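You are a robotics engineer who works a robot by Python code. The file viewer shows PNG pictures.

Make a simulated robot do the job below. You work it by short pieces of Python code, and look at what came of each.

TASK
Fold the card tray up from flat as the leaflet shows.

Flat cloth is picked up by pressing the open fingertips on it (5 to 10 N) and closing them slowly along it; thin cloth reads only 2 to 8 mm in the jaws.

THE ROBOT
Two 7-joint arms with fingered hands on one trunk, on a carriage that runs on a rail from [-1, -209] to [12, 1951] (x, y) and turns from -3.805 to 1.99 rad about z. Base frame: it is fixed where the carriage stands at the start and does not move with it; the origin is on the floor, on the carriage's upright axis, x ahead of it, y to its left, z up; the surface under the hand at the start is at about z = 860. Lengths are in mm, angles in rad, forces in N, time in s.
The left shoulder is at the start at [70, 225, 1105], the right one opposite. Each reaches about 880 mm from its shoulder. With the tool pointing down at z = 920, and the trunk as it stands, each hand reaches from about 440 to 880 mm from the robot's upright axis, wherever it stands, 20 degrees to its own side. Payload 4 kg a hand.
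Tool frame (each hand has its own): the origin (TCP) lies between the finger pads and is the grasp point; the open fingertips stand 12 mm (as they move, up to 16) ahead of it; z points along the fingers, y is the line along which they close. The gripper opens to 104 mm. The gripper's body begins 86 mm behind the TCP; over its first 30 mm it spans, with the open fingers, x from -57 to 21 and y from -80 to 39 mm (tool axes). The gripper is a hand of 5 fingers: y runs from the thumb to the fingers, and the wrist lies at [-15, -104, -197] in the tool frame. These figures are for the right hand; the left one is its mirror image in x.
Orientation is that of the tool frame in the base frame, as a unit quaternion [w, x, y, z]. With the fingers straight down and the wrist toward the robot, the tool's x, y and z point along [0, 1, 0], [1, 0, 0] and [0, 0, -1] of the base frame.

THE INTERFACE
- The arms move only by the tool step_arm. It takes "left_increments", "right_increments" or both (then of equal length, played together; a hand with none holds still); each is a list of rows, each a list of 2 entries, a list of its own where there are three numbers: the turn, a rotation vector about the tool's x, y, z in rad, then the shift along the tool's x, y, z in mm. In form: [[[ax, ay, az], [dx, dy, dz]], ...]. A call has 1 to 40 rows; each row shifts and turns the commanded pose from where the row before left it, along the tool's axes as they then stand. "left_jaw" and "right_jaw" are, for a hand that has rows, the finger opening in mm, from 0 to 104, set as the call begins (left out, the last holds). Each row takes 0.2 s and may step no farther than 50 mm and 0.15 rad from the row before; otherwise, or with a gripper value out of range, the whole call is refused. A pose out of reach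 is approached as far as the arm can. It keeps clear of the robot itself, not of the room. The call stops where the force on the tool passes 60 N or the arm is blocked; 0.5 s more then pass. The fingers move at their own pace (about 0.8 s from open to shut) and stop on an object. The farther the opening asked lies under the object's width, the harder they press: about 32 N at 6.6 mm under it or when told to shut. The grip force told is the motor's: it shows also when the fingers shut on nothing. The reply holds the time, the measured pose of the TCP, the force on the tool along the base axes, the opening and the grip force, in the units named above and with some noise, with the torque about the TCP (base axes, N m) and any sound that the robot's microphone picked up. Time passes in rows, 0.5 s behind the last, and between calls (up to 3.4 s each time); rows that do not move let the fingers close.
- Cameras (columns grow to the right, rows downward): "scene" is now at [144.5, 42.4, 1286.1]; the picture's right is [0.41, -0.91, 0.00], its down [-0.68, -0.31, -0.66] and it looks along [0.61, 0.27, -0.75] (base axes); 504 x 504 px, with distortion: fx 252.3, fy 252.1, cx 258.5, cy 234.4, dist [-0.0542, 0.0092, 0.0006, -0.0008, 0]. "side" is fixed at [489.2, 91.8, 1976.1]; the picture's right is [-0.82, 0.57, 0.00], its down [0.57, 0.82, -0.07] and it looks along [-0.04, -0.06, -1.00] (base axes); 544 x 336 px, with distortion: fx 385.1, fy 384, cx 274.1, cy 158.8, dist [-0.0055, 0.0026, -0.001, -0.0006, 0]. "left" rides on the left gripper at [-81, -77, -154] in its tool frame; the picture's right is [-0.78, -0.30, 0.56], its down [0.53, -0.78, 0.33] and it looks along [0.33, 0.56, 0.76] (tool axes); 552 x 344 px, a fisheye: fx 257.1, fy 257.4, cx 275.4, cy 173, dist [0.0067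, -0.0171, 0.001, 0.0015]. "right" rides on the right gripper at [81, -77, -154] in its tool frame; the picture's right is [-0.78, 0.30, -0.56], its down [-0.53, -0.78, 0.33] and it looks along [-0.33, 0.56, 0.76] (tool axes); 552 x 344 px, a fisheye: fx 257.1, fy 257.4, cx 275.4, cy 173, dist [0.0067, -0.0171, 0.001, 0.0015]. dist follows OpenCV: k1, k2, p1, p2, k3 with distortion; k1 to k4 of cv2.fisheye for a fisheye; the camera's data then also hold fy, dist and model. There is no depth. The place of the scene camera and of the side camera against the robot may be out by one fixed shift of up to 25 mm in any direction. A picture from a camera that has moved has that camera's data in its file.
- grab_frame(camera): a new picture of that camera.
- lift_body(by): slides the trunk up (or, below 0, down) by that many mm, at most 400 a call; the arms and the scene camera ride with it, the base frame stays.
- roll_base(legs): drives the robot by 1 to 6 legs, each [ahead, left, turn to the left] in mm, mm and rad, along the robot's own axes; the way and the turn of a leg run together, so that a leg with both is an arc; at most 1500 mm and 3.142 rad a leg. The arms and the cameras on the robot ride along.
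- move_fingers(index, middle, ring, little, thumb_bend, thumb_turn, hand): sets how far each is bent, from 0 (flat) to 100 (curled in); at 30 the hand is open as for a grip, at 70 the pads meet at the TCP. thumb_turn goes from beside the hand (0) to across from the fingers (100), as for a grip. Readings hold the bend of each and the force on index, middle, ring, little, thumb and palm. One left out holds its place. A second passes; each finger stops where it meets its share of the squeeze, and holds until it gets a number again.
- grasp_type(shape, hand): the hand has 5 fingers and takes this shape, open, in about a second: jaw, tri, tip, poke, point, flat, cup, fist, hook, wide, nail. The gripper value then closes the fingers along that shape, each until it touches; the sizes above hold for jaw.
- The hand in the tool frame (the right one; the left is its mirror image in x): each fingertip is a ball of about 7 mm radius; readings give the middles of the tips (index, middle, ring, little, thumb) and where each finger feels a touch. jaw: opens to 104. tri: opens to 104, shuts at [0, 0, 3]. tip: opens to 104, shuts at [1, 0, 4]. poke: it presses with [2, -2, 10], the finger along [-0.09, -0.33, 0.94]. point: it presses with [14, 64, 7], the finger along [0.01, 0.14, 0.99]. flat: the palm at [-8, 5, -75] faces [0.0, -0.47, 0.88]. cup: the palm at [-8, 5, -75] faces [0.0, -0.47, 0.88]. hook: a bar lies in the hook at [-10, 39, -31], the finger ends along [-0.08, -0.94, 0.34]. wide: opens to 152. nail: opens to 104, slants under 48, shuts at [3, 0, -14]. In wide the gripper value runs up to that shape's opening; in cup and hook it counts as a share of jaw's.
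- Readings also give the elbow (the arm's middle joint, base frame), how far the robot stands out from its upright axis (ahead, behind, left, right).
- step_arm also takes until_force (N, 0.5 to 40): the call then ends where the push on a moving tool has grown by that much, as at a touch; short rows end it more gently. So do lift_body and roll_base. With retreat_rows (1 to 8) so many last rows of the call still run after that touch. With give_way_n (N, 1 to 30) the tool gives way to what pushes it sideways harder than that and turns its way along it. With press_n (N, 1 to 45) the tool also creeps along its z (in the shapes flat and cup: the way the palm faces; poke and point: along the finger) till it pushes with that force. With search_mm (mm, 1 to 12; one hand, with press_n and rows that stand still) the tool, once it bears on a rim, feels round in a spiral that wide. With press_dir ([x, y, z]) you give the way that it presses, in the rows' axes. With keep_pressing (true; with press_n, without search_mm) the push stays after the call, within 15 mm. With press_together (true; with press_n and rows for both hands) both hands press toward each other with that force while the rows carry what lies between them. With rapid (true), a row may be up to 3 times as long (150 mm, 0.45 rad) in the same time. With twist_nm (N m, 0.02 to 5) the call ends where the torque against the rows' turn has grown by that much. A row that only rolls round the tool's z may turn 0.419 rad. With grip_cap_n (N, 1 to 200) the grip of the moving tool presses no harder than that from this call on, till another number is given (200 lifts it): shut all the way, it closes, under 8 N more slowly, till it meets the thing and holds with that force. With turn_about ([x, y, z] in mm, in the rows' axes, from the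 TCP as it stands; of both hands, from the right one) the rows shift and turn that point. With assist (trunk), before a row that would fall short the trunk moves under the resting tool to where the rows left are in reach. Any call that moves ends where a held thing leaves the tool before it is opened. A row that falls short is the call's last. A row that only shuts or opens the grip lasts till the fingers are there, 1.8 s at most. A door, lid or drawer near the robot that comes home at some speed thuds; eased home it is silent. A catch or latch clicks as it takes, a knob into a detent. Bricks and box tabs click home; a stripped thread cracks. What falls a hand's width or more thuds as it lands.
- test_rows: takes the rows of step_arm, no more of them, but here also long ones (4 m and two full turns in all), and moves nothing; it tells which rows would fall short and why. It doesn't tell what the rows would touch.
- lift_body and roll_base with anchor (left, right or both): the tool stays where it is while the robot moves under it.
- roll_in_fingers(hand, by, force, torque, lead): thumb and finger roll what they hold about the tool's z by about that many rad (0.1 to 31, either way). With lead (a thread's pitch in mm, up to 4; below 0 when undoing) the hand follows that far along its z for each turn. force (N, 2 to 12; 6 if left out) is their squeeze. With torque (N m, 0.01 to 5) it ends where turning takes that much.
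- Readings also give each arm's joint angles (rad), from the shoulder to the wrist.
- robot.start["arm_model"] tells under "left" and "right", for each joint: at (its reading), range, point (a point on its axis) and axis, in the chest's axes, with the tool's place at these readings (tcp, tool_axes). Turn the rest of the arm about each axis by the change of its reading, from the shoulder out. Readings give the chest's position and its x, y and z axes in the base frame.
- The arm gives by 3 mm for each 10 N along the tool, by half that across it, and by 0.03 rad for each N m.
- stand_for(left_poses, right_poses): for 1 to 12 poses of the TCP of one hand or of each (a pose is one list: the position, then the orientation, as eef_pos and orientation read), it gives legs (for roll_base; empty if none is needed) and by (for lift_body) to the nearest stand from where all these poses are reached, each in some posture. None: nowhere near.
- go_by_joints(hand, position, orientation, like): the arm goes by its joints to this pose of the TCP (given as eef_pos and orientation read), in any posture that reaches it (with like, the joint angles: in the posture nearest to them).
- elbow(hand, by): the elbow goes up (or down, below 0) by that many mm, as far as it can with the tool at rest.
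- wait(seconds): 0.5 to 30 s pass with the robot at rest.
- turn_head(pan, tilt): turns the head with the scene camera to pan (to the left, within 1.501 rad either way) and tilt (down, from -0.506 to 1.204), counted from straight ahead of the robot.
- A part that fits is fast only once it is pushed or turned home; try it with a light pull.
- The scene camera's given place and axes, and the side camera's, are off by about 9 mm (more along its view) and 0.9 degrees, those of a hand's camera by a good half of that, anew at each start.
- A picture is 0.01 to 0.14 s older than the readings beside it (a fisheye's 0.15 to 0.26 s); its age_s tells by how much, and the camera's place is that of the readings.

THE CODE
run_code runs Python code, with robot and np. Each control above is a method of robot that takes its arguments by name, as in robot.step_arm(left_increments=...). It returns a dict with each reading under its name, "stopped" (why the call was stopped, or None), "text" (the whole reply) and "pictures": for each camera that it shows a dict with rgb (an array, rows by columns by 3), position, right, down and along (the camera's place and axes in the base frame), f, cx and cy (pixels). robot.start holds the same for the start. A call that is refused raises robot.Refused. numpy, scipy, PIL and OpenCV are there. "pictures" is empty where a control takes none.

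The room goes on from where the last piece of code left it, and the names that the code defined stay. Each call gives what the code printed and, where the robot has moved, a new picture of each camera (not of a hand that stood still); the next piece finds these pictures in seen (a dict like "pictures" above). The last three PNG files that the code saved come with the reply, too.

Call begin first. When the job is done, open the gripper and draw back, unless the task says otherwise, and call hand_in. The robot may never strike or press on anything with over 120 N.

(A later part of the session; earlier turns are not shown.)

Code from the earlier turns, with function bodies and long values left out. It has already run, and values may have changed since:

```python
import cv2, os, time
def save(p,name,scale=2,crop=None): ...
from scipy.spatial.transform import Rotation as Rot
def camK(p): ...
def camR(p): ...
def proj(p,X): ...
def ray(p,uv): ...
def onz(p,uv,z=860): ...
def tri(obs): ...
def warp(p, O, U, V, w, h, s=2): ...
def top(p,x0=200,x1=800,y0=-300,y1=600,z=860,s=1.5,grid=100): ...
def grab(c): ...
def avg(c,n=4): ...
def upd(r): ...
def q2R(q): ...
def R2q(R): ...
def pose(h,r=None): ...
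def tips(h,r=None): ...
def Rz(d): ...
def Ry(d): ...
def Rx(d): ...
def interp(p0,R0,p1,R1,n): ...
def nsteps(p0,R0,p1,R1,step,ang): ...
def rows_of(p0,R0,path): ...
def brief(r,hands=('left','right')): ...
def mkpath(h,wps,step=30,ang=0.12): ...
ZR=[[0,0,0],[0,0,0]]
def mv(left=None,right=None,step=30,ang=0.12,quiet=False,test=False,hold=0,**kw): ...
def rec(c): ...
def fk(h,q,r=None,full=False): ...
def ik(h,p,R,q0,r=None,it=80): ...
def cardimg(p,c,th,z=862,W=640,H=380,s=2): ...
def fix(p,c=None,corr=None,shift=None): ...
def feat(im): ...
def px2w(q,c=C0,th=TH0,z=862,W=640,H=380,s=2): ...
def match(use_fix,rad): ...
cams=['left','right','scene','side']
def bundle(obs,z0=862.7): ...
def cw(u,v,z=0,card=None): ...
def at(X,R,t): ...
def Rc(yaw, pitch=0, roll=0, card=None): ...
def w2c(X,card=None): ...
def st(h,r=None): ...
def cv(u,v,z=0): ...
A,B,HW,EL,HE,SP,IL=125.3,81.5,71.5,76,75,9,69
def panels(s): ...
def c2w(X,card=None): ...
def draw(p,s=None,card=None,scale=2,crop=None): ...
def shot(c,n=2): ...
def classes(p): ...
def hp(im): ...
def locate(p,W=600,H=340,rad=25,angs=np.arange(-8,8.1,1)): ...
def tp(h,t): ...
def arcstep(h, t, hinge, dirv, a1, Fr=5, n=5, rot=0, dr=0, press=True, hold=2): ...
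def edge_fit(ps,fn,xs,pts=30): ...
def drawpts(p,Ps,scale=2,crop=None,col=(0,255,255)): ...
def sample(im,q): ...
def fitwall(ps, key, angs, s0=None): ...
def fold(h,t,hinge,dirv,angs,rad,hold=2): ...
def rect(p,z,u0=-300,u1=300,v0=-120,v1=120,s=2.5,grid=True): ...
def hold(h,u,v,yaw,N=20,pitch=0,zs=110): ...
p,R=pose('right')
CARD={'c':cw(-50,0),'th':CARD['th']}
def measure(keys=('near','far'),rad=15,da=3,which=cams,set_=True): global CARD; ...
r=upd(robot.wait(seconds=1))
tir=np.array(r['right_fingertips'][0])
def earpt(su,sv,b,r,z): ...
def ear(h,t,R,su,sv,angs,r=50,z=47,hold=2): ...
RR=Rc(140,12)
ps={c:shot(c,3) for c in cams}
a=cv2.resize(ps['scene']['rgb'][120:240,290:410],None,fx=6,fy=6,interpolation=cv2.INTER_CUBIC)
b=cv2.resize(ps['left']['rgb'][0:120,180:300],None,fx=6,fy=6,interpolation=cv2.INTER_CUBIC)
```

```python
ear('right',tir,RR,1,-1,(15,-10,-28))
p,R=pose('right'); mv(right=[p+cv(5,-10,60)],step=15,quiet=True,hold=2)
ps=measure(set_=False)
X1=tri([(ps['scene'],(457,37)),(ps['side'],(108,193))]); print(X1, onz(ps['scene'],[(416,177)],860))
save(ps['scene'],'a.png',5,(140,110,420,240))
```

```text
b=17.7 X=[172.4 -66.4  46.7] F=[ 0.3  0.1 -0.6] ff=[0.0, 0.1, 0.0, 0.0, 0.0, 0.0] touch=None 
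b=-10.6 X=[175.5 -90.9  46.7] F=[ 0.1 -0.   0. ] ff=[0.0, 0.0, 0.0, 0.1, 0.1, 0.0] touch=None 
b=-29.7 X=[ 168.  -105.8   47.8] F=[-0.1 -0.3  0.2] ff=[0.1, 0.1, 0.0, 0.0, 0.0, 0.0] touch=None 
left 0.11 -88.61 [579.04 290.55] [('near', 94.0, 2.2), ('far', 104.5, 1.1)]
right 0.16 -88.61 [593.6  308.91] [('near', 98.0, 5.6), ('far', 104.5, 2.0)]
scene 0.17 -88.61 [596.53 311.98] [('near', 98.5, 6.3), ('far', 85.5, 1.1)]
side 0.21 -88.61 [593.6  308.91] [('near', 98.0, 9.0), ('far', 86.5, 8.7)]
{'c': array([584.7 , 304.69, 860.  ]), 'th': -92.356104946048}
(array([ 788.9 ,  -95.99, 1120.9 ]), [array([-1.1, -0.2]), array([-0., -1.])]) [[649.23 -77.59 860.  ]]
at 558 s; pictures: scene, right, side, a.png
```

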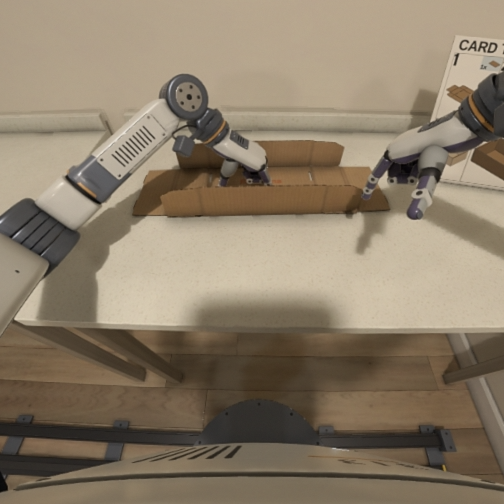

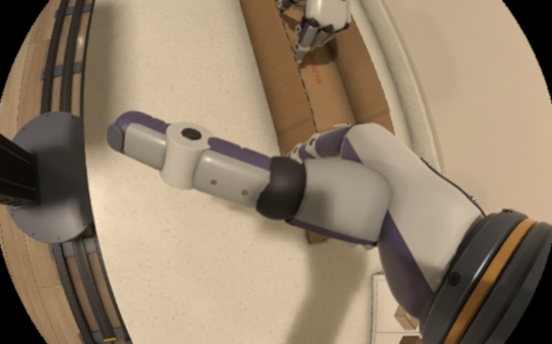

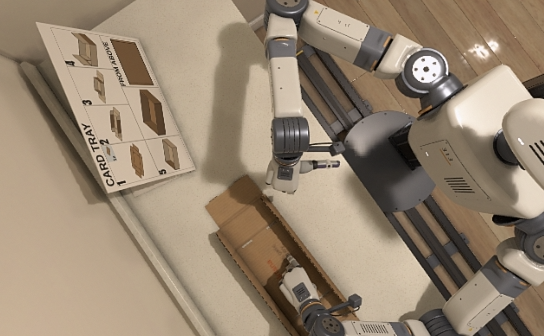

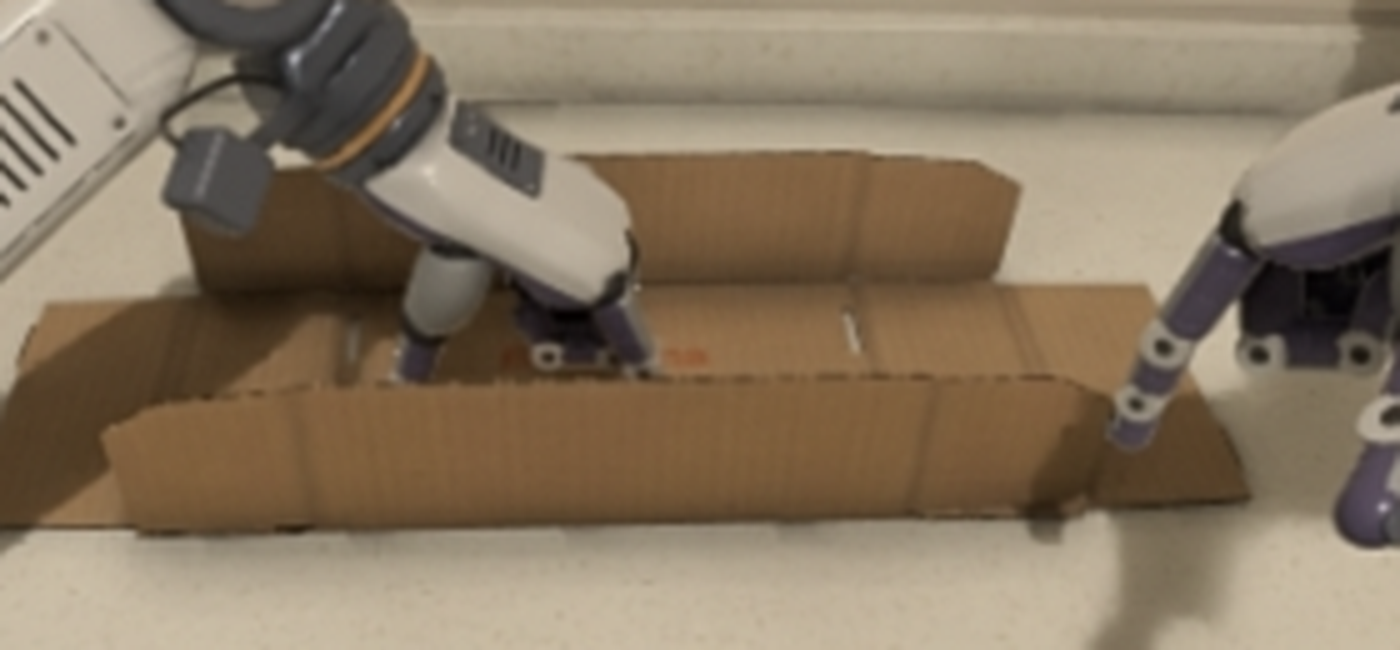

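```python
p,R=pose('left'); mv(left=[p+[0,0,40],p+cv(0,10,130),(cw(-200,-40,170),Rc(30))],step=20,quiet=True,hold=1)
CARD={'c':np.array([593.6,308.9,860]),'th':-88}
r=upd(robot.move_fingers(hand='right',thumb_bend=70,thumb_turn=10)); print(r['right_fingertips'])
ps=measure(da=3)
RL=Rc(0)
mv(left=[(cw(-5,-35,120),RL),(cw(-5,-35,20),RL)],step=15,quiet=True,hold=1)
mv(left=[(cw(-5,-60,17),RL)],step=3,quiet=True,hold=2); st('left')
ps=measure(set_=False)
```

```text
[[5.8, 55.2, 3.9], [-10.5, -6.5, -56.7], [-24.7, -9.3, -62.1], [-37.6, -8.7, -67.2], [86.2, 12.2, -48.6]]
left 0.32 -87.5 [593.47 311.9 ] [('near', 97.5, 9.1), ('far', 75.0, 1.6)]
right 0.37 -88.0 [593.57 309.9 ] [('near', 97.5, 5.8), ('far', 85.5, 2.9)]
scene 0.42 -87.75 [596.52 311.02] [('near', 97.5, 4.9), ('far', 88.0, 3.4)]
side 0.49 -87.5 [593.56 309.9 ] [('near', 97.5, 15.0), ('far', 86.5, 13.8)]
{'c': array([594.4 , 310.38, 860.  ]), 'th': -87.65114841553756}
left tcp=[ -5.3 -59.1  17.5] idx=[ 53.1 -59.2  15.9] thb=[-64.7 -59.1  14.7] F=[-0.  0. -0.] ff=[0.1, 0.0, 0.0, 0.1, 0.0, 0.1] touch=None 
left 0.12 -87.9 [588.86 325.19] [('near', 95.5, 8.6), ('far', 100.5, 1.1)]
right 0.16 -87.65 [592.44 309.3 ] [('near', 101.0, 6.4), ('far', 86.0, 2.9)]
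scene 0.17 -87.15 [579.42 309.64] [('near', 89.5, 1.1), ('far', 101.5, 1.1)]
side 0.2 -88.65 [594.42 309.38] [('near', 94.5, 2.3), ('far', 87.0, 8.8)]
{'c': array([594.4 , 310.38, 860.  ]), 'th': -87.65114841553756}
at 576 s; pictures: scene, right, left, side
```

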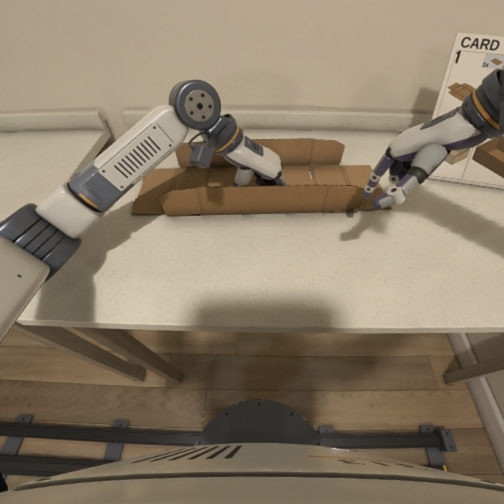

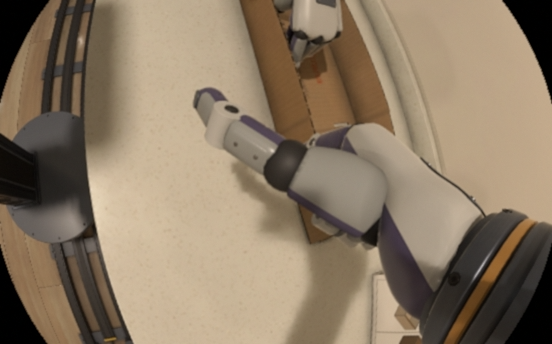

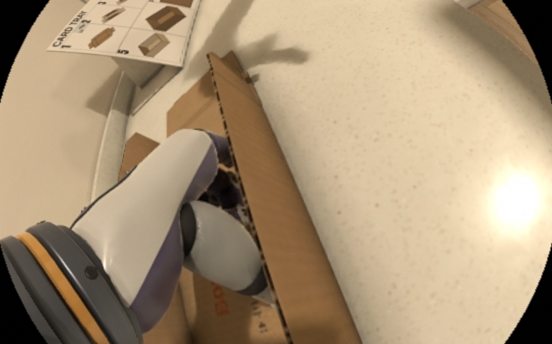

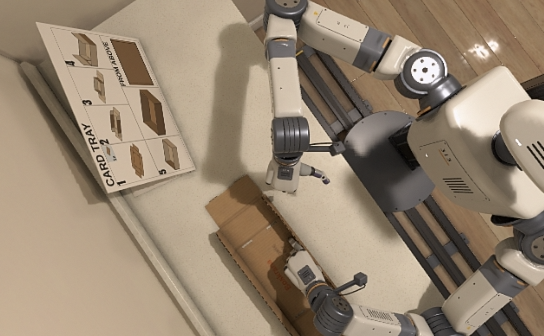

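```python
p,_=pose('left'); mv(left=[p+[0,0,-15]],step=3,until_force=3,quiet=True)
r=upd(robot.step_arm(left_increments=[ZR]*5,press_n=14,keep_pressing=True)); st('left')
def lean(h,axis_uv,deg,N=22,pt=(0,0,9)):
    p,R=pose(h); Rn=Rot.from_rotvec(cv(*axis_uv)*np.radians(deg)).as_matrix()@R; X=p+R@np.array(pt,float)
    r=mv(**{h:[at(X,Rn,pt)]},ang=0.03,quiet=True,hold=4,press_n=N,press_dir=[float(x) for x in R.T@[0,0,-1]],keep_pressing=True); st(h)
lean('left',(1,0),8)
ps={c:shot(c) for c in cams}
ST={'far':86.5,'near':90}
for c in cams: print(fitwall([ps[c]],'near',np.arange(70,105,.5)),fitwall([ps[c]],'far',np.arange(70,105,.5)))
save(draw(ps['scene'],scale=5,crop=(120,110,420,240)),'a.png',1);save(draw(ps['right'],scale=3,crop=(150,0,450,300)),'b.png',1)
```

```text
left tcp=[ -4.4 -59.   10.2] idx=[ 54.5 -59.1   7.9] thb=[-65.8 -58.3   8.5] F=[-0.   0.2 10.7] ff=[5.2, 0.1, 0.1, 0.1, 7.8, 0.0] touch=[[-1.2, 61.4, 6.3], None, None, None, [0.2, -62.3, 7.3]] 
left tcp=[ -3.3 -60.9   9.6] idx=[ 52.8 -62.1   8.3] thb=[-63.8 -60.3   9.3] F=[-0.3  1.5 22.4] ff=[10.5, 0.1, 0.1, 0.1, 12.9, 0.1] touch=[[-2.9, 61.7, 7.8], None, None, None, [-3.5, -67.0, 7.2]] 
[('left', 80.0, 2.7)] [('left', 103.0, 1.2)]
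[('right', 82.5, 1.6)] [('right', 86.0, 2.9)]
[('scene', 83.5, 1.8)] [('scene', 101.5, 1.4)]
[('side', 102.0, 1.8)] [('side', 87.0, 12.3)]
at 584 s; pictures: scene, left, side, a.png, b.png
```

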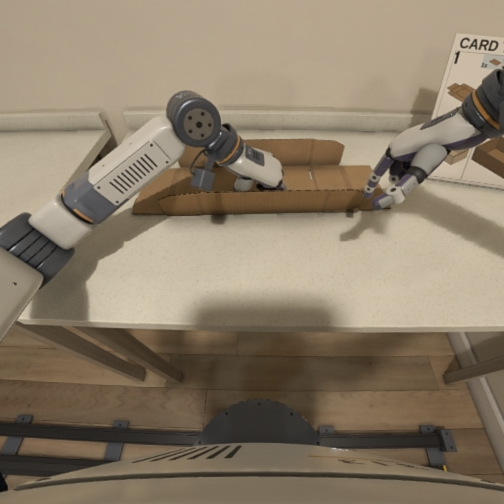

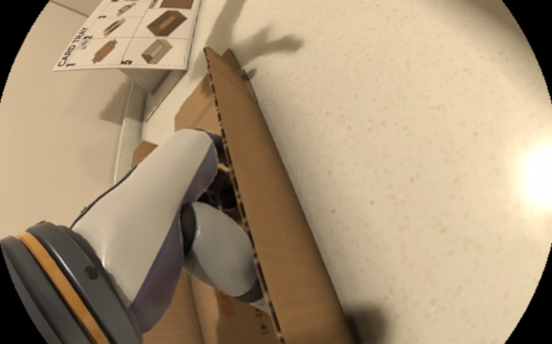

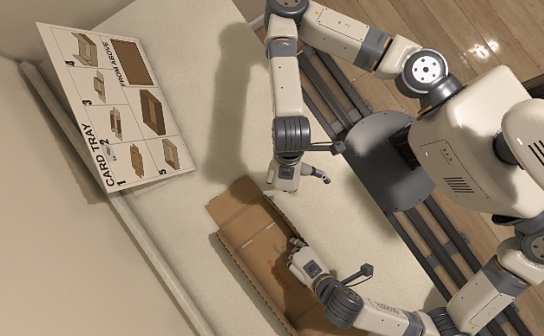

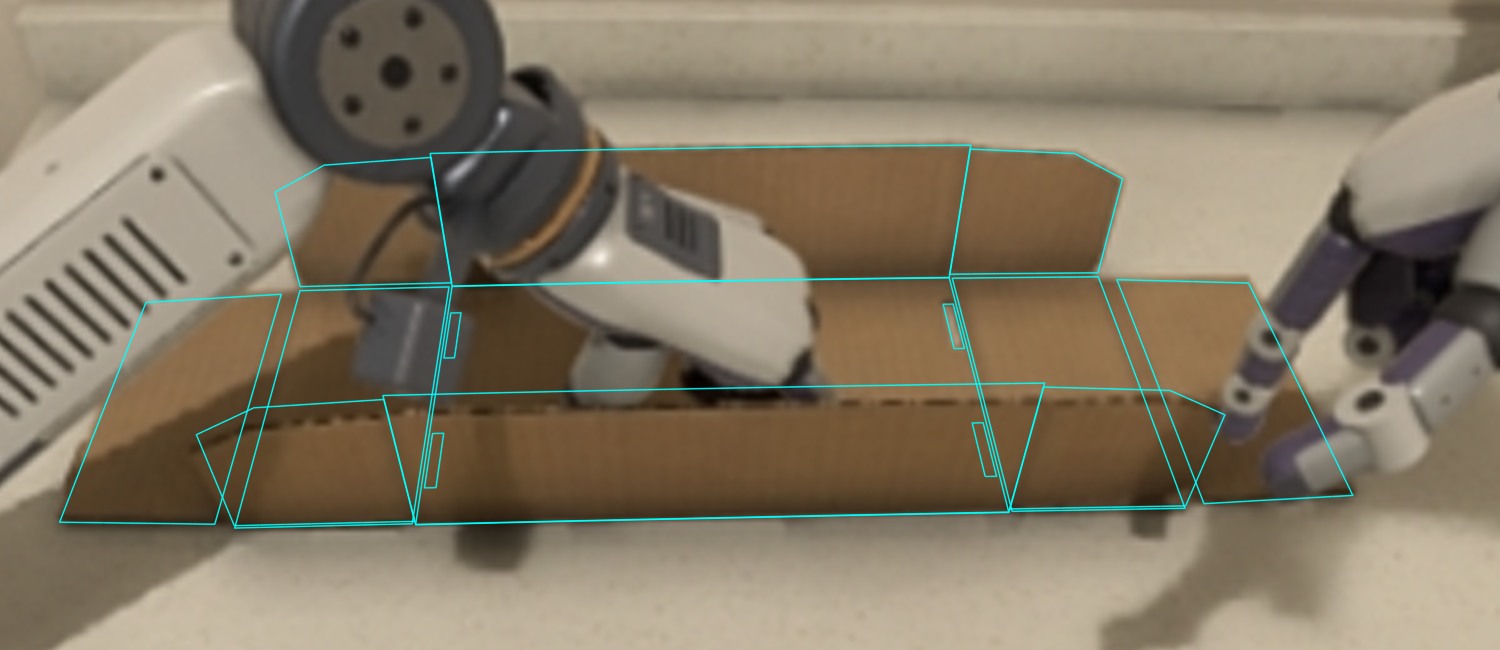

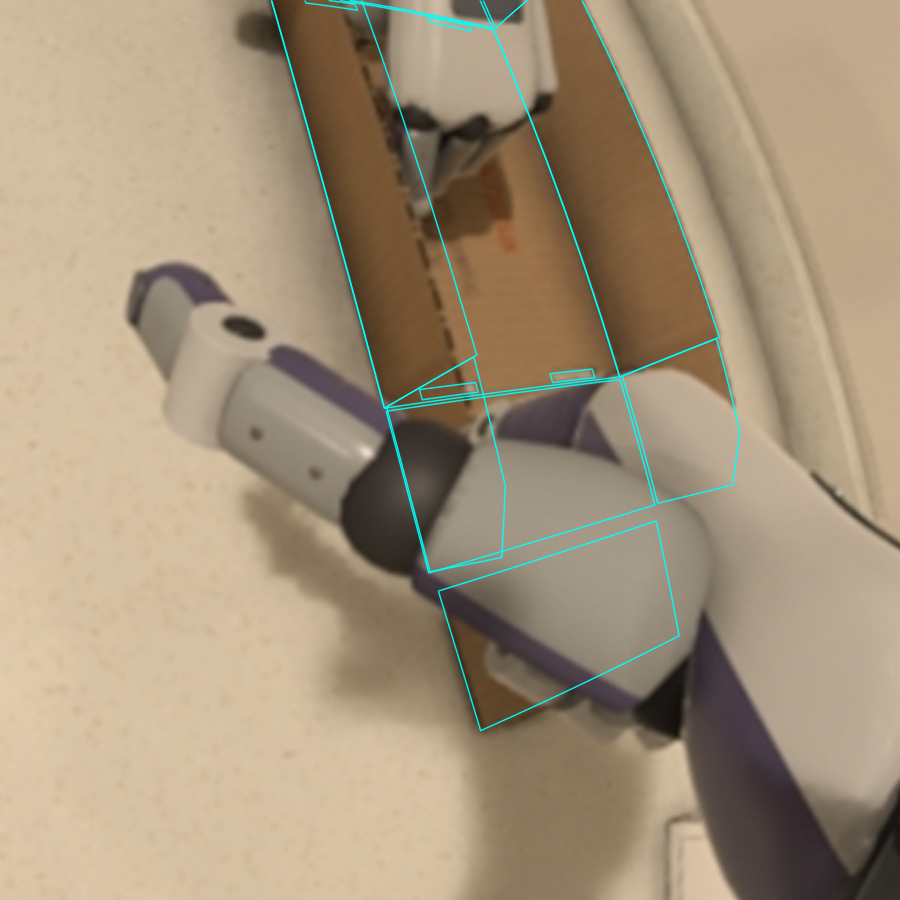

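```python
lean('left',(1,0),-3.5)
r=upd(robot.grasp_type(shape='tip',hand='right')); r=upd(robot.wait(seconds=1.5)); tir=np.array(r['right_fingertips'][0]); print(r['right_fingertips'])
def ear(h,t,Rf,su,sv,angs,r=66,z=19,hold=2,lim=6):
    for b1 in angs:
        X=tp(h,t); b0=np.degrees(np.arctan2(B-sv*X[1],su*X[0]-A))
        n=max(2,int(abs(b1-b0)/4))
        rr=mv(**{h:[at(earpt(su,sv,b,r,z),Rf(b),t) for b in np.linspace(b0,b1,n+1)[1:]]},quiet=True,hold=hold)
        X=tp(h,t); F=np.array(rr[h+'_mean force'])@Rz(CARD['th'])
        print(f"b={np.degrees(np.arctan2(B-sv*X[1],su*X[0]-A)):.1f} X={X.round(1)} F={F.round(1)} ff={rr[h+'_finger forces']} touch={rr.get(h+'_touch')} {rr['stopped'] or ''}")
        if np.linalg.norm(F)>lim or max(rr[h+'_finger forces'])>lim+1 or rr['stopped']: print('ABORT'); return False
    return True
Rf=lambda b:Rc(np.interp(b,[0,110],[120,170]),3)
mv(right=[at(earpt(1,-1,-22,68,110),Rf(0),tir)],quiet=True)
mv(right=[at(earpt(1,-1,-22,68,19),Rf(0),tir)],step=10,quiet=True,hold=1); st('right')
ear('right',tir,Rf,1,-1,(0,15,35,55)); st('left')
```

```text
left tcp=[ -3.3 -60.4   9.8] idx=[ 52.1 -60.2   6.9] thb=[-63.8 -59.8   9.3] F=[-0.5  1.6 22.1] ff=[11.0, 0.0, 0.0, 0.1, 11.1, 0.0] touch=[[-3.2, 59.7, 8.4], None, None, None, [-2.7, -67.1, 7.7]] 
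[[-0.1, 54.1, 2.6], [-9.2, -2.9, -46.9], [-25.3, -6.7, -55.2], [-37.0, -7.9, -62.4], [0.2, -58.3, 2.5]]
right tcp=[ 215.7 -153.9   25. ] idx=[ 188.8 -107.1   19.7] thb=[ 244.7 -204.5   25.4] F=[-0.2 -0.4 -0.4] ff=[0.0, 0.1, 0.0, 0.0, 0.0, 0.0] touch=None 
b=1.1 X=[191.3 -80.2  18. ] F=[ 0.1 -0.4 -0.1] ff=[0.6, 0.0, 0.0, 0.1, 0.1, 0.0] touch=[[-4.1, 64.7, -2.8], None, None, None, None] 
b=15.7 X=[187.2 -64.   20.5] F=[ 0.4 -0.5 -0.4] ff=[0.5, 0.0, 0.1, 0.0, 0.0, 0.0] touch=[[0.8, 57.1, -14.2], None, None, None, None] 
b=34.5 X=[180.8 -43.3  17. ] F=[ 0.5 -0.7 -0.3] ff=[0.6, 0.1, 0.0, 0.0, 0.1, 0.1] touch=[[-4.1, 57.0, 0.5], None, None, None, None] 
b=54.1 X=[162.5 -30.   20.1] F=[ 0.8 -0.3  0.2] ff=[0.8, 0.0, 0.1, 0.0, 0.0, 0.1] touch=[[2.8, 56.0, -13.1], None, None, None, None] 
left tcp=[ -2.1 -60.9  11.2] idx=[ 53.3 -60.7   8.3] thb=[-62.6 -60.2  10.7] F=[-0.9  1.7 22.4] ff=[11.3, 0.0, 0.0, 0.1, 11.2, 0.1] touch=[[-3.5, 59.9, 7.5], None, None, None, [-4.1, -67.6, 7.5]]
at 602 s; pictures: scene, right, left, side
```

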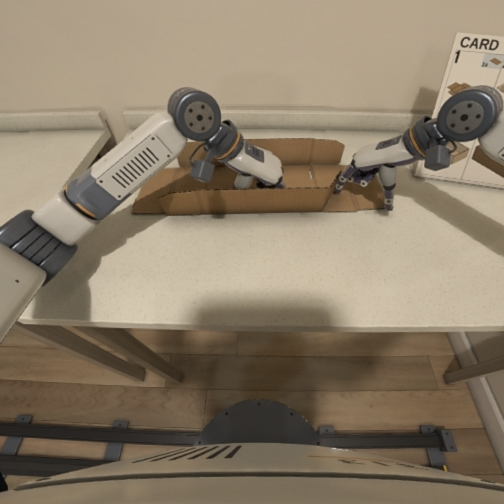

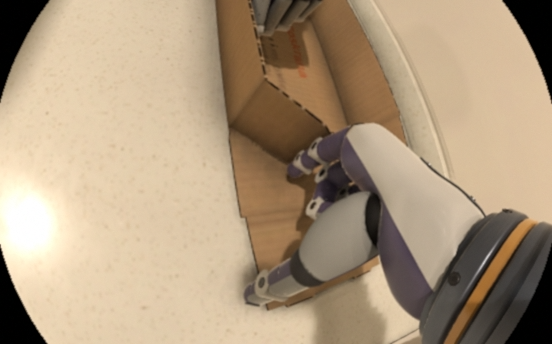

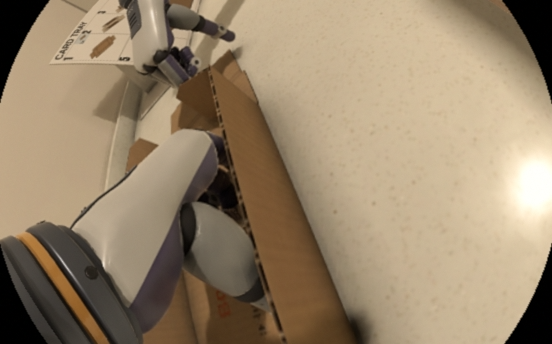

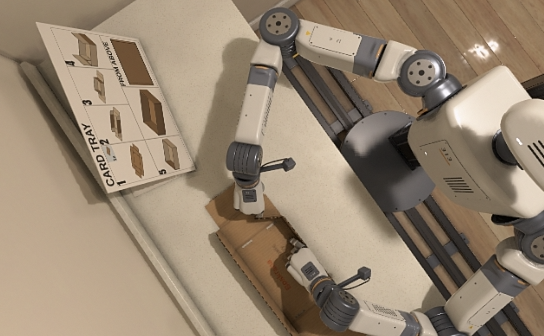

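```python
ear('right',tir,Rf,1,-1,(80,100,114),r=63)
a=shot('right')
ear('right',tir,Rf,1,-1,(90,62),r=63)
p,R=pose('right'); mv(right=[p+cv(15,-3,10),p+cv(20,-5,90)],step=15,quiet=True,hold=2)
b=shot('right'); c=shot('side'); d=shot('scene')
def fitear(ps,key,angs):
    out=[]
    for p in ps:
        g=np.log(p['rgb'][...,0].astype(np.float32)+10); sc=[]
        for a in angs:
            s=dict(ST); s[key]=a; P=panels(s)[key]
            L=np.vstack([np.linspace(P[4],P[3],50),np.linspace(P[3],P[2],28)])[8:]-[0,0,0.7]; v=sample(g,proj(p,c2w(L)))
            sc.append(np.mean(np.clip(np.abs(v-cv2.GaussianBlur(v[None],(0,0),4)[0]),0,.25)))
        k=int(np.argmax(sc)); out.append((p['cam'],float(angs[k]),round(float(sc[k]/(np.median(sc)+1e-6)),1)))
    return out
ST={'far':86.5,'near':87,'eRN':90}
print(fitear([b,c,d],'eRN',np.arange(50,130,1.)),fitear([a],'eRN',np.arange(90,140,1.)))
save(np.hstack([draw(a,{**ST,'eRN':122},scale=2.5,crop=(150,0,450,300)),draw(b,scale=2.5,crop=(150,0,450,300))]),'a.png',1)
```

```text
b=79.2 X=[137.4 -17.9  17.7] F=[ 0.9 -0.1  0.1] ff=[0.8, 0.1, 0.0, 0.1, 0.0, 0.0] touch=[[4.0, 59.7, 0.5], None, None, None, None] 
b=101.2 X=[113.2 -20.5  20.2] F=[0.1 0.  0.1] ff=[0.5, 0.0, 0.0, 0.0, 0.1, 0.0] touch=[[3.5, 57.2, 1.8], None, None, None, None] 
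b=111.6 X=[102.1 -23.1  19. ] F=[ 0.7  0.  -0.1] ff=[0.8, 0.0, 0.0, 0.0, 0.0, 0.0] touch=[[4.1, 57.8, 1.9], None, None, None, None] 
b=91.9 X=[123.3 -20.   19.1] F=[ 0.3 -0.1  0. ] ff=[0.2, 0.0, 0.0, 0.1, 0.0, 0.0] touch=None 
b=61.0 X=[156.1 -25.9  19.1] F=[0.4 0.  0.3] ff=[0.0, 0.0, 0.0, 0.0, 0.0, 0.0] touch=None 
[('right', 78.0, 9.0), ('side', 77.0, 4.9), ('scene', 78.0, 2.3)] [('right', 120.0, 3.3)]
at 616 s; pictures: scene, right, side, a.png
```

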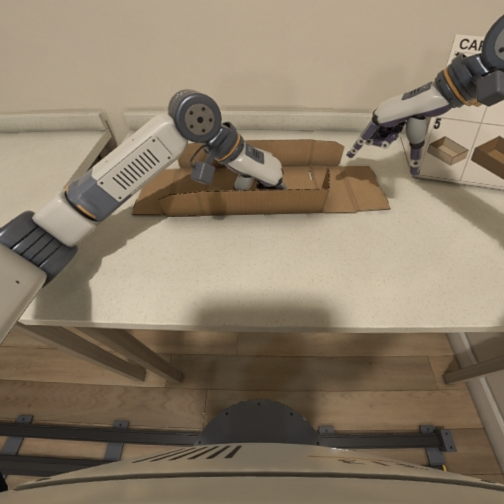

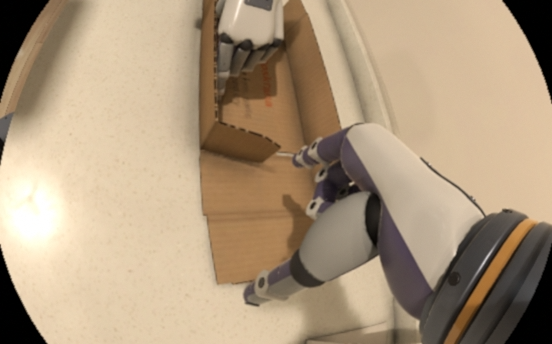

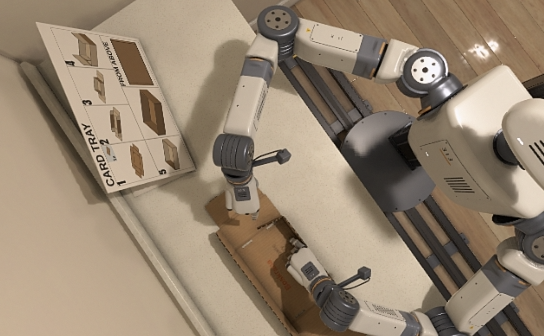

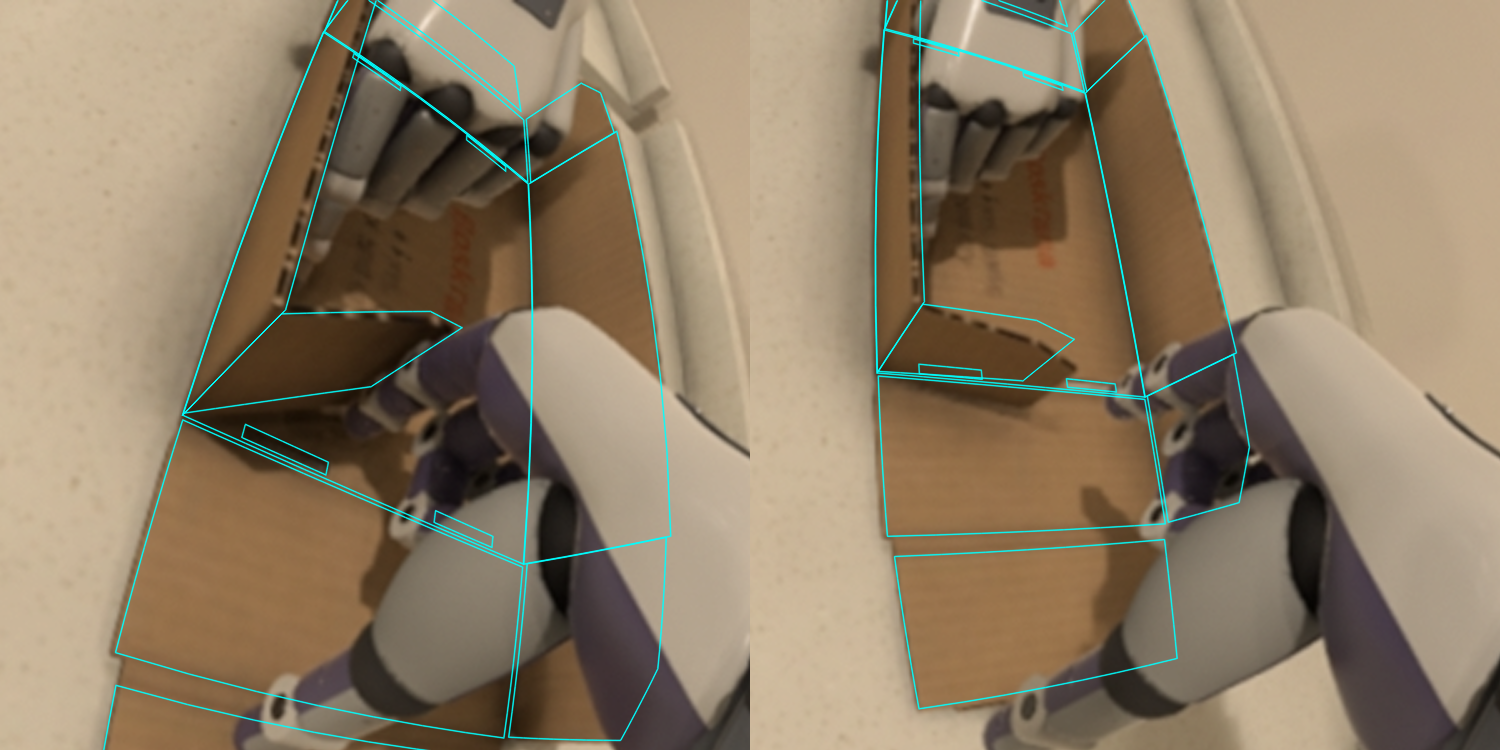

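```python
Rf=lambda b:Rc(np.interp(b,[0,125],[120,182]),3)
mv(right=[at(earpt(1,-1,55,63,60),Rf(55),tir),at(earpt(1,-1,55,63,19),Rf(55),tir)],step=12,quiet=True)
ear('right',tir,Rf,1,-1,(90,112,127),r=62)
a=shot('right')
ear('right',tir,Rf,1,-1,(100,70),r=62)
p,R=pose('right'); mv(right=[p+cv(15,-3,10),p+cv(20,-5,90)],step=15,quiet=True,hold=2)
b=shot('right'); c=shot('side'); d=shot('scene')
ST={'far':86.5,'near':85,'eRN':90}
print(fitear([b,c,d],'eRN',np.arange(50,130,1.)),fitear([a],'eRN',np.arange(100,150,1.)))
```

```text
b=91.6 X=[123.5 -18.7  18.8] F=[-0.1 -0.2 -0.1] ff=[0.4, 0.0, 0.0, 0.0, 0.0, 0.0] touch=[[2.6, 65.1, 7.0], None, None, None, None] 
b=113.0 X=[100.8 -23.9  19.7] F=[ 0.9 -0.2 -0.1] ff=[0.7, 0.0, 0.1, 0.0, 0.0, 0.0] touch=[[4.1, 66.7, 6.2], None, None, None, None] 
b=126.2 X=[ 89.5 -32.6  19. ] F=[ 0.8  0.3 -0.5] ff=[0.8, 0.0, 0.0, 0.0, 0.0, 0.0] touch=[[3.1, 66.6, 6.1], None, None, None, None] 
b=100.0 X=[114.4 -19.6  18.5] F=[-0.1  0.3  0.1] ff=[0.2, 0.0, 0.0, 0.0, 0.0, 0.0] touch=None 
b=70.1 X=[146.2 -23.9  19.6] F=[ 0.1 -0.2  0.2] ff=[0.1, 0.1, 0.0, 0.0, 0.0, 0.0] touch=None 
[('right', 94.0, 4.0), ('side', 93.0, 4.2), ('scene', 93.0, 2.7)] [('right', 137.0, 2.8)]
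at 632 s; pictures: scene, right, side
```

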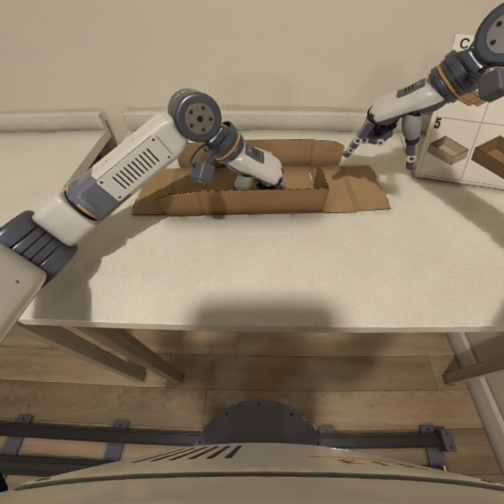

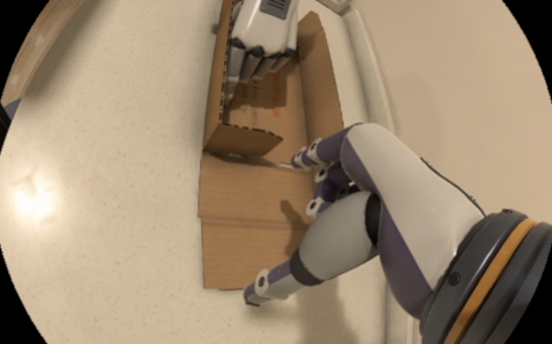

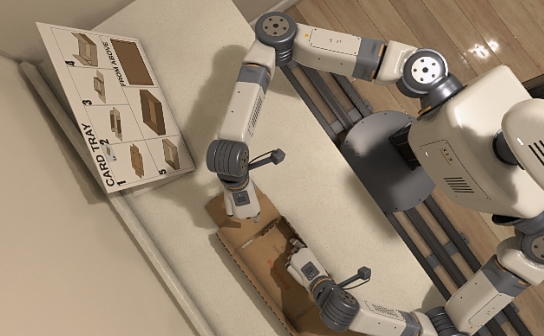

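```python
ST={'far':86.5,'near':85,'eRN':93}
Rf=lambda b:Rc(np.interp(b,[0,40,125],[168,168,147]),3)
mv(right=[at(earpt(1,1,-22,70,115),Rf(0),tir)],quiet=True)
mv(right=[at(earpt(1,1,-22,70,19),Rf(0),tir)],step=10,quiet=True,hold=1); st('right')
ok=ear('right',tir,Rf,1,1,(-5,8,25),r=66,lim=2.5)
if ok: ok=ear('right',tir,Rf,1,1,(50,80,105,124),r=62,lim=2.5)
a=shot('right')
if ok:
    ear('right',tir,Rf,1,1,(100,70),r=62)
    p,R=pose('right'); mv(right=[p+cv(15,-3,10),p+cv(30,-15,90)],step=15,quiet=True,hold=2)
b=shot('right'); c=shot('side'); d=shot('scene')
print(fitear([b,c,d],'eRF',np.arange(50,130,1.)),fitear([a],'eRF',np.arange(100,150,1.)))
save(a,'a.png',2)
```

```text
right tcp=[244.8  95.3  22.8] idx=[189.2 106.   16.7] thb=[301.9  83.3  23.5] F=[ 0.3 -0.1  1.1] ff=[0.1, 0.0, 0.1, 0.0, 0.0, 0.0] touch=None 
b=-5.4 X=[192.4  87.8  19.7] F=[ 0.   0.2 -0.1] ff=[0.3, 0.0, 0.0, 0.0, 0.1, 0.0] touch=None 
b=7.7 X=[190.5  72.7  18.4] F=[ 0.4  3.5 -0.2] ff=[3.6, 0.0, 0.0, 0.1, 0.0, 0.1] touch=[[11.7, 44.9, -34.5], None, None, None, None] 
ABORT
[('right', 109.0, 1.1), ('side', 87.0, 1.9), ('scene', 74.0, 1.1)] [('right', 104.0, 1.4)]
at 642 s; pictures: scene, right, side, a.png
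```

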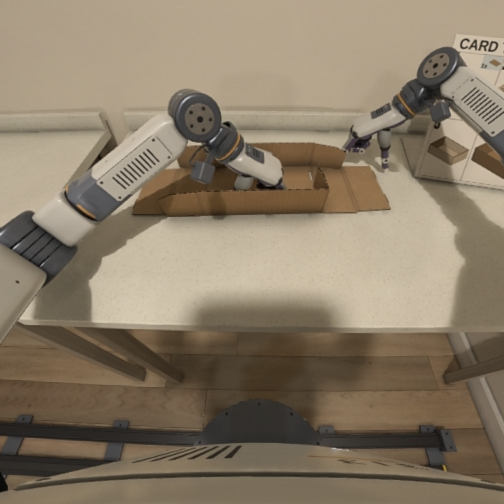

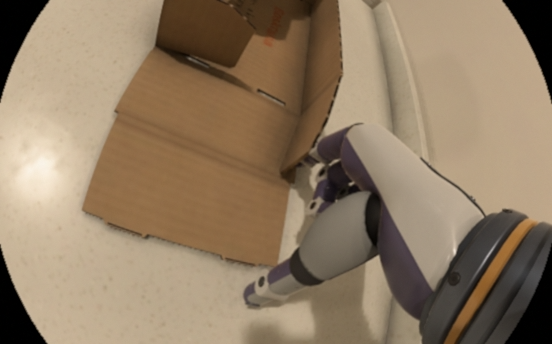

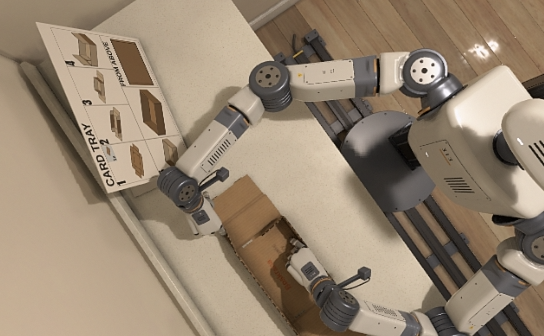

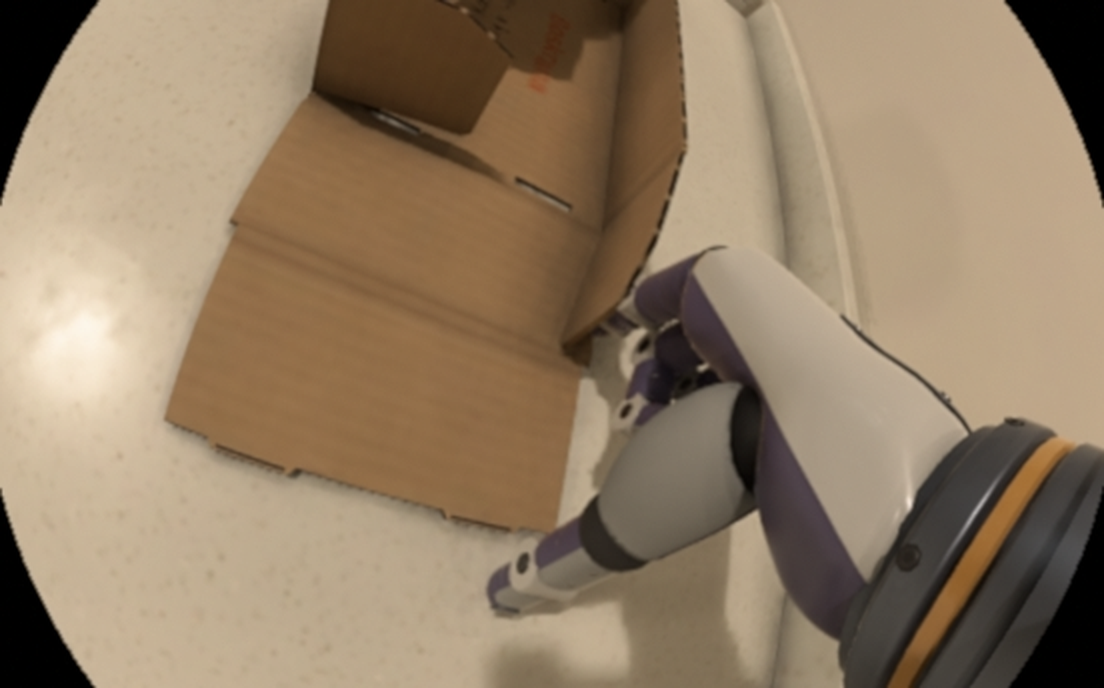

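```python
ear('right',tir,Rf,1,1,(-20,),r=69)
p,R=pose('left'); RL=Rc(0)
mv(left=[(p+cv(0,10,12),RL),(cw(-30,10,22),RL),(cw(-30,18,17),RL)],step=8,quiet=True,hold=1)
p,_=pose('left'); mv(left=[p+[0,0,-15]],step=3,until_force=3,quiet=True)
r=upd(robot.step_arm(left_increments=[ZR]*5,press_n=16,keep_pressing=True)); st('left')
def walls(which=('scene','side','right','left')):
    ps={c:shot(c) for c in which}
    print('near',fitwall(ps.values(),'near',np.arange(75,105,.5)),'\nfar',fitwall(ps.values(),'far',np.arange(75,105,.5))); return ps
ps=walls()
lean('left',(1,0),-6,N=18)
ps=walls()
save(draw(ps['scene'],scale=5,crop=(120,110,420,240)),'a.png',1)
```

```text
b=-18.8 X=[190.5 103.7  19. ] F=[ 0.4 -0.  -0.3] ff=[0.0, 0.1, 0.1, 0.1, 0.1, 0.0] touch=None 
left tcp=[-34.2  19.2  11.5] idx=[15.8 19.7  7.8] thb=[-95.2  18.5  10.3] F=[-3.6  0.7 13.1] ff=[14.5, 0.0, 0.0, 0.2, 0.8, 0.0] touch=[[-2.1, 54.7, 10.1], None, None, None, [0.4, -60.7, 7.1]] 
near [('scene', 87.0, 4.6), ('side', 85.5, 6.5), ('right', 75.0, 0.0), ('left', 82.0, 8.8)] 
far [('scene', 94.5, 1.6), ('side', 95.0, 7.9), ('right', 95.0, 8.9), ('left', 98.5, 1.4)]
left tcp=[-32.4  19.8  12.2] idx=[18.  18.8  8.5] thb=[-88.9  19.3  10.9] F=[-3.9  0.9 18.2] ff=[11.6, 0.0, 0.1, 0.0, 7.3, 0.0] touch=[[-0.5, 55.9, 10.6], None, None, None, [4.7, -62.2, 8.1]] 
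near [('scene', 87.0, 4.6), ('side', 85.5, 6.9), ('right', 75.0, 0.0), ('left', 82.5, 8.1)] 
far [('scene', 103.5, 1.4), ('side', 88.5, 2.0), ('right', 88.5, 5.1), ('left', 89.5, 1.4)]
at 656 s; pictures: scene, right, left, side, a.png
```

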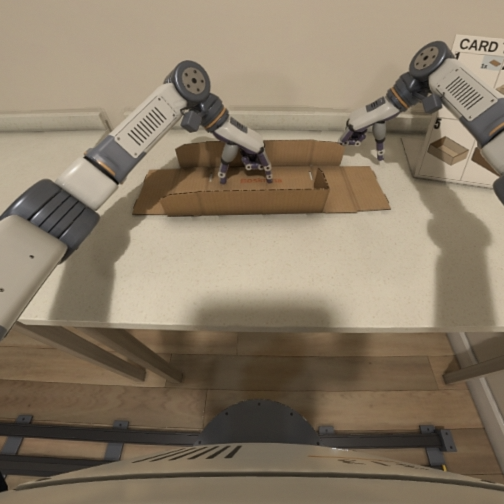

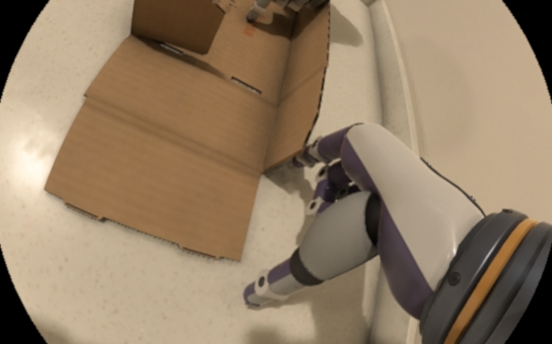

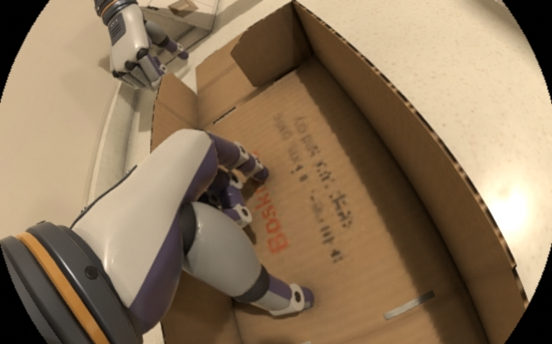

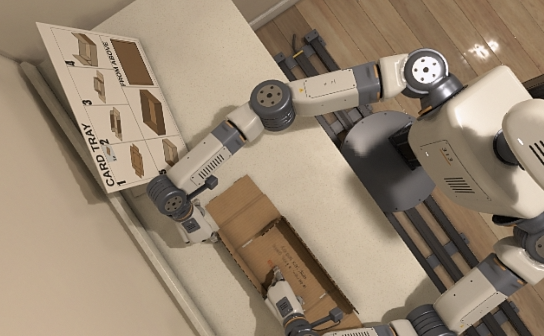

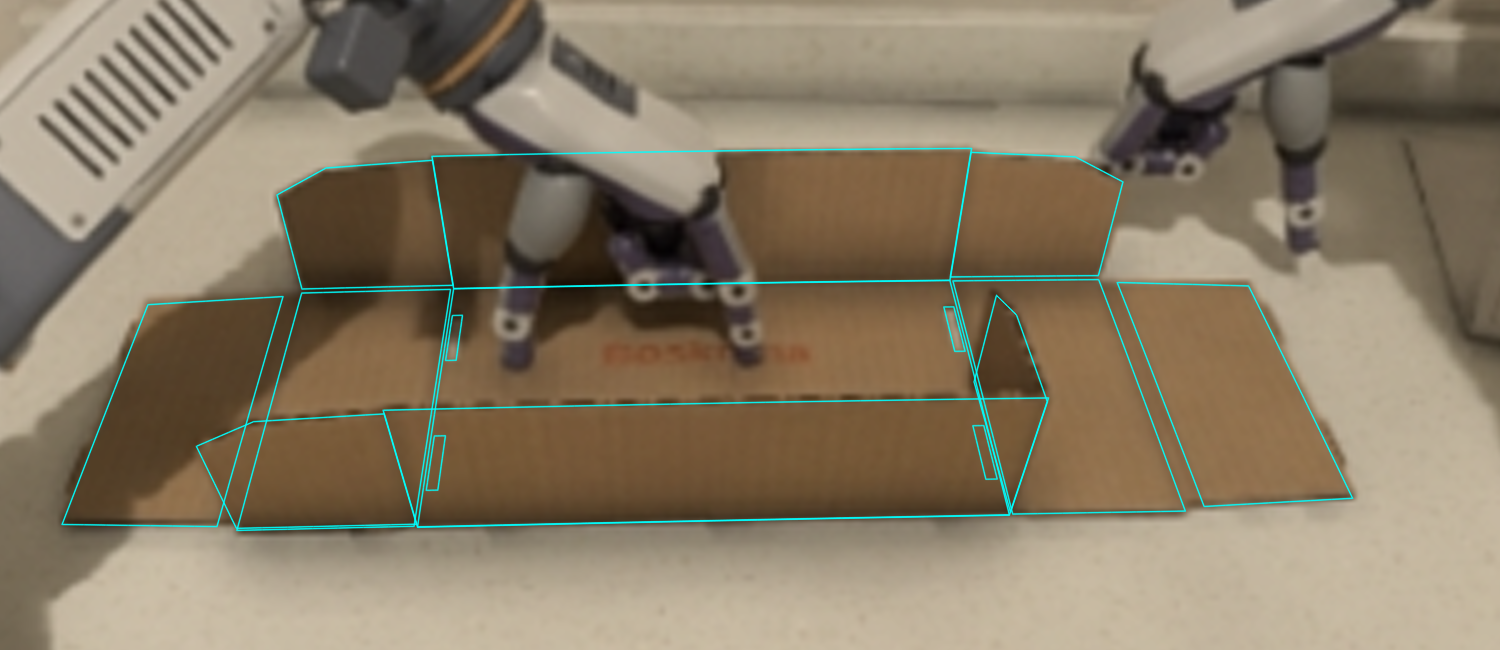

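```python
lean('left',(1,0),-2,N=18)
Rf=lambda b:Rc(np.interp(b,[0,40,125],[171,170,147]),1)
ok=ear('right',tir,Rf,1,1,(-5,8,25),r=69,lim=2.5)
if ok: ok=ear('right',tir,Rf,1,1,(50,80,105,124),r=62,lim=2.5)
a=shot('right')
if ok:
    ear('right',tir,Rf,1,1,(100,70),r=62)
    p,R=pose('right'); mv(right=[p+cv(15,-3,10),p+cv(30,-15,90)],step=15,quiet=True,hold=2)
b=shot('right'); c=shot('side'); d=shot('scene')
print(fitear([b,c,d],'eRF',np.arange(50,130,1.)),fitear([a],'eRF',np.arange(100,150,1.)))
save(a,'a.png',2)
```

```text
left tcp=[-33.4  21.   13. ] idx=[17.2 19.9  9.1] thb=[-90.2  18.7  11.8] F=[-3.4  1.6 18. ] ff=[13.3, 0.0, 0.0, 0.3, 5.2, 0.0] touch=[[3.8, 54.2, 10.2], None, None, None, [3.2, -61.9, 8.5]] 
b=-3.9 X=[195.1  86.3  18.4] F=[0.3 0.5 0.5] ff=[0.6, 0.0, 0.0, 0.0, 0.0, 0.1] touch=[[12.7, 45.7, -36.1], None, None, None, None] 
b=8.9 X=[192.1  71.1  19.6] F=[0.2 0.7 0.2] ff=[0.9, 0.1, 0.0, 0.1, 0.0, 0.1] touch=[[12.1, 49.8, -36.9], None, None, None, None] 
b=24.8 X=[187.7  52.7  19.1] F=[0.4 0.4 0. ] ff=[0.6, 0.0, 0.0, 0.0, 0.0, 0.1] touch=[[9.7, 51.7, -37.0], None, None, None, None] 
b=50.7 X=[164.3  33.9  17.9] F=[ 0.3  0.5 -0.1] ff=[0.5, 0.0, 0.0, 0.1, 0.0, 0.1] touch=[[10.4, 49.1, -36.9], None, None, None, None] 
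b=78.7 X=[137.4  21.2  21.2] F=[ 0.3  0.2 -0.2] ff=[0.7, 0.0, 0.0, 0.0, 0.0, 0.0] touch=[[5.8, 55.1, -11.9], None, None, None, None] 
b=105.2 X=[109.5  23.3  17.9] F=[ 0.7 -0.2 -0.1] ff=[0.5, 0.0, 0.0, 0.0, 0.0, 0.0] touch=[[5.3, 56.3, 2.6], None, None, None, None] 
b=123.4 X=[89.7 27.7 18.6] F=[ 0.5 -0.3  0. ] ff=[0.6, 0.0, 0.0, 0.0, 0.1, 0.0] touch=[[2.5, 57.1, -12.1], None, None, None, None] 
b=98.5 X=[116.1  20.4  20.2] F=[ 0.3 -0.3 -0.2] ff=[0.4, 0.0, 0.1, 0.0, 0.0, 0.0] touch=[[3.3, 65.0, 6.4], None, None, None, None] 
b=72.2 X=[143.9  23.7  18.4] F=[ 0.2 -0.  -0. ] ff=[0.0, 0.1, 0.1, 0.0, 0.0, 0.0] touch=None 
[('right', 87.0, 2.2), ('side', 85.0, 5.4), ('scene', 86.0, 6.4)] [('right', 101.0, 1.8)]
at 680 s; pictures: scene, right, side, a.png
```

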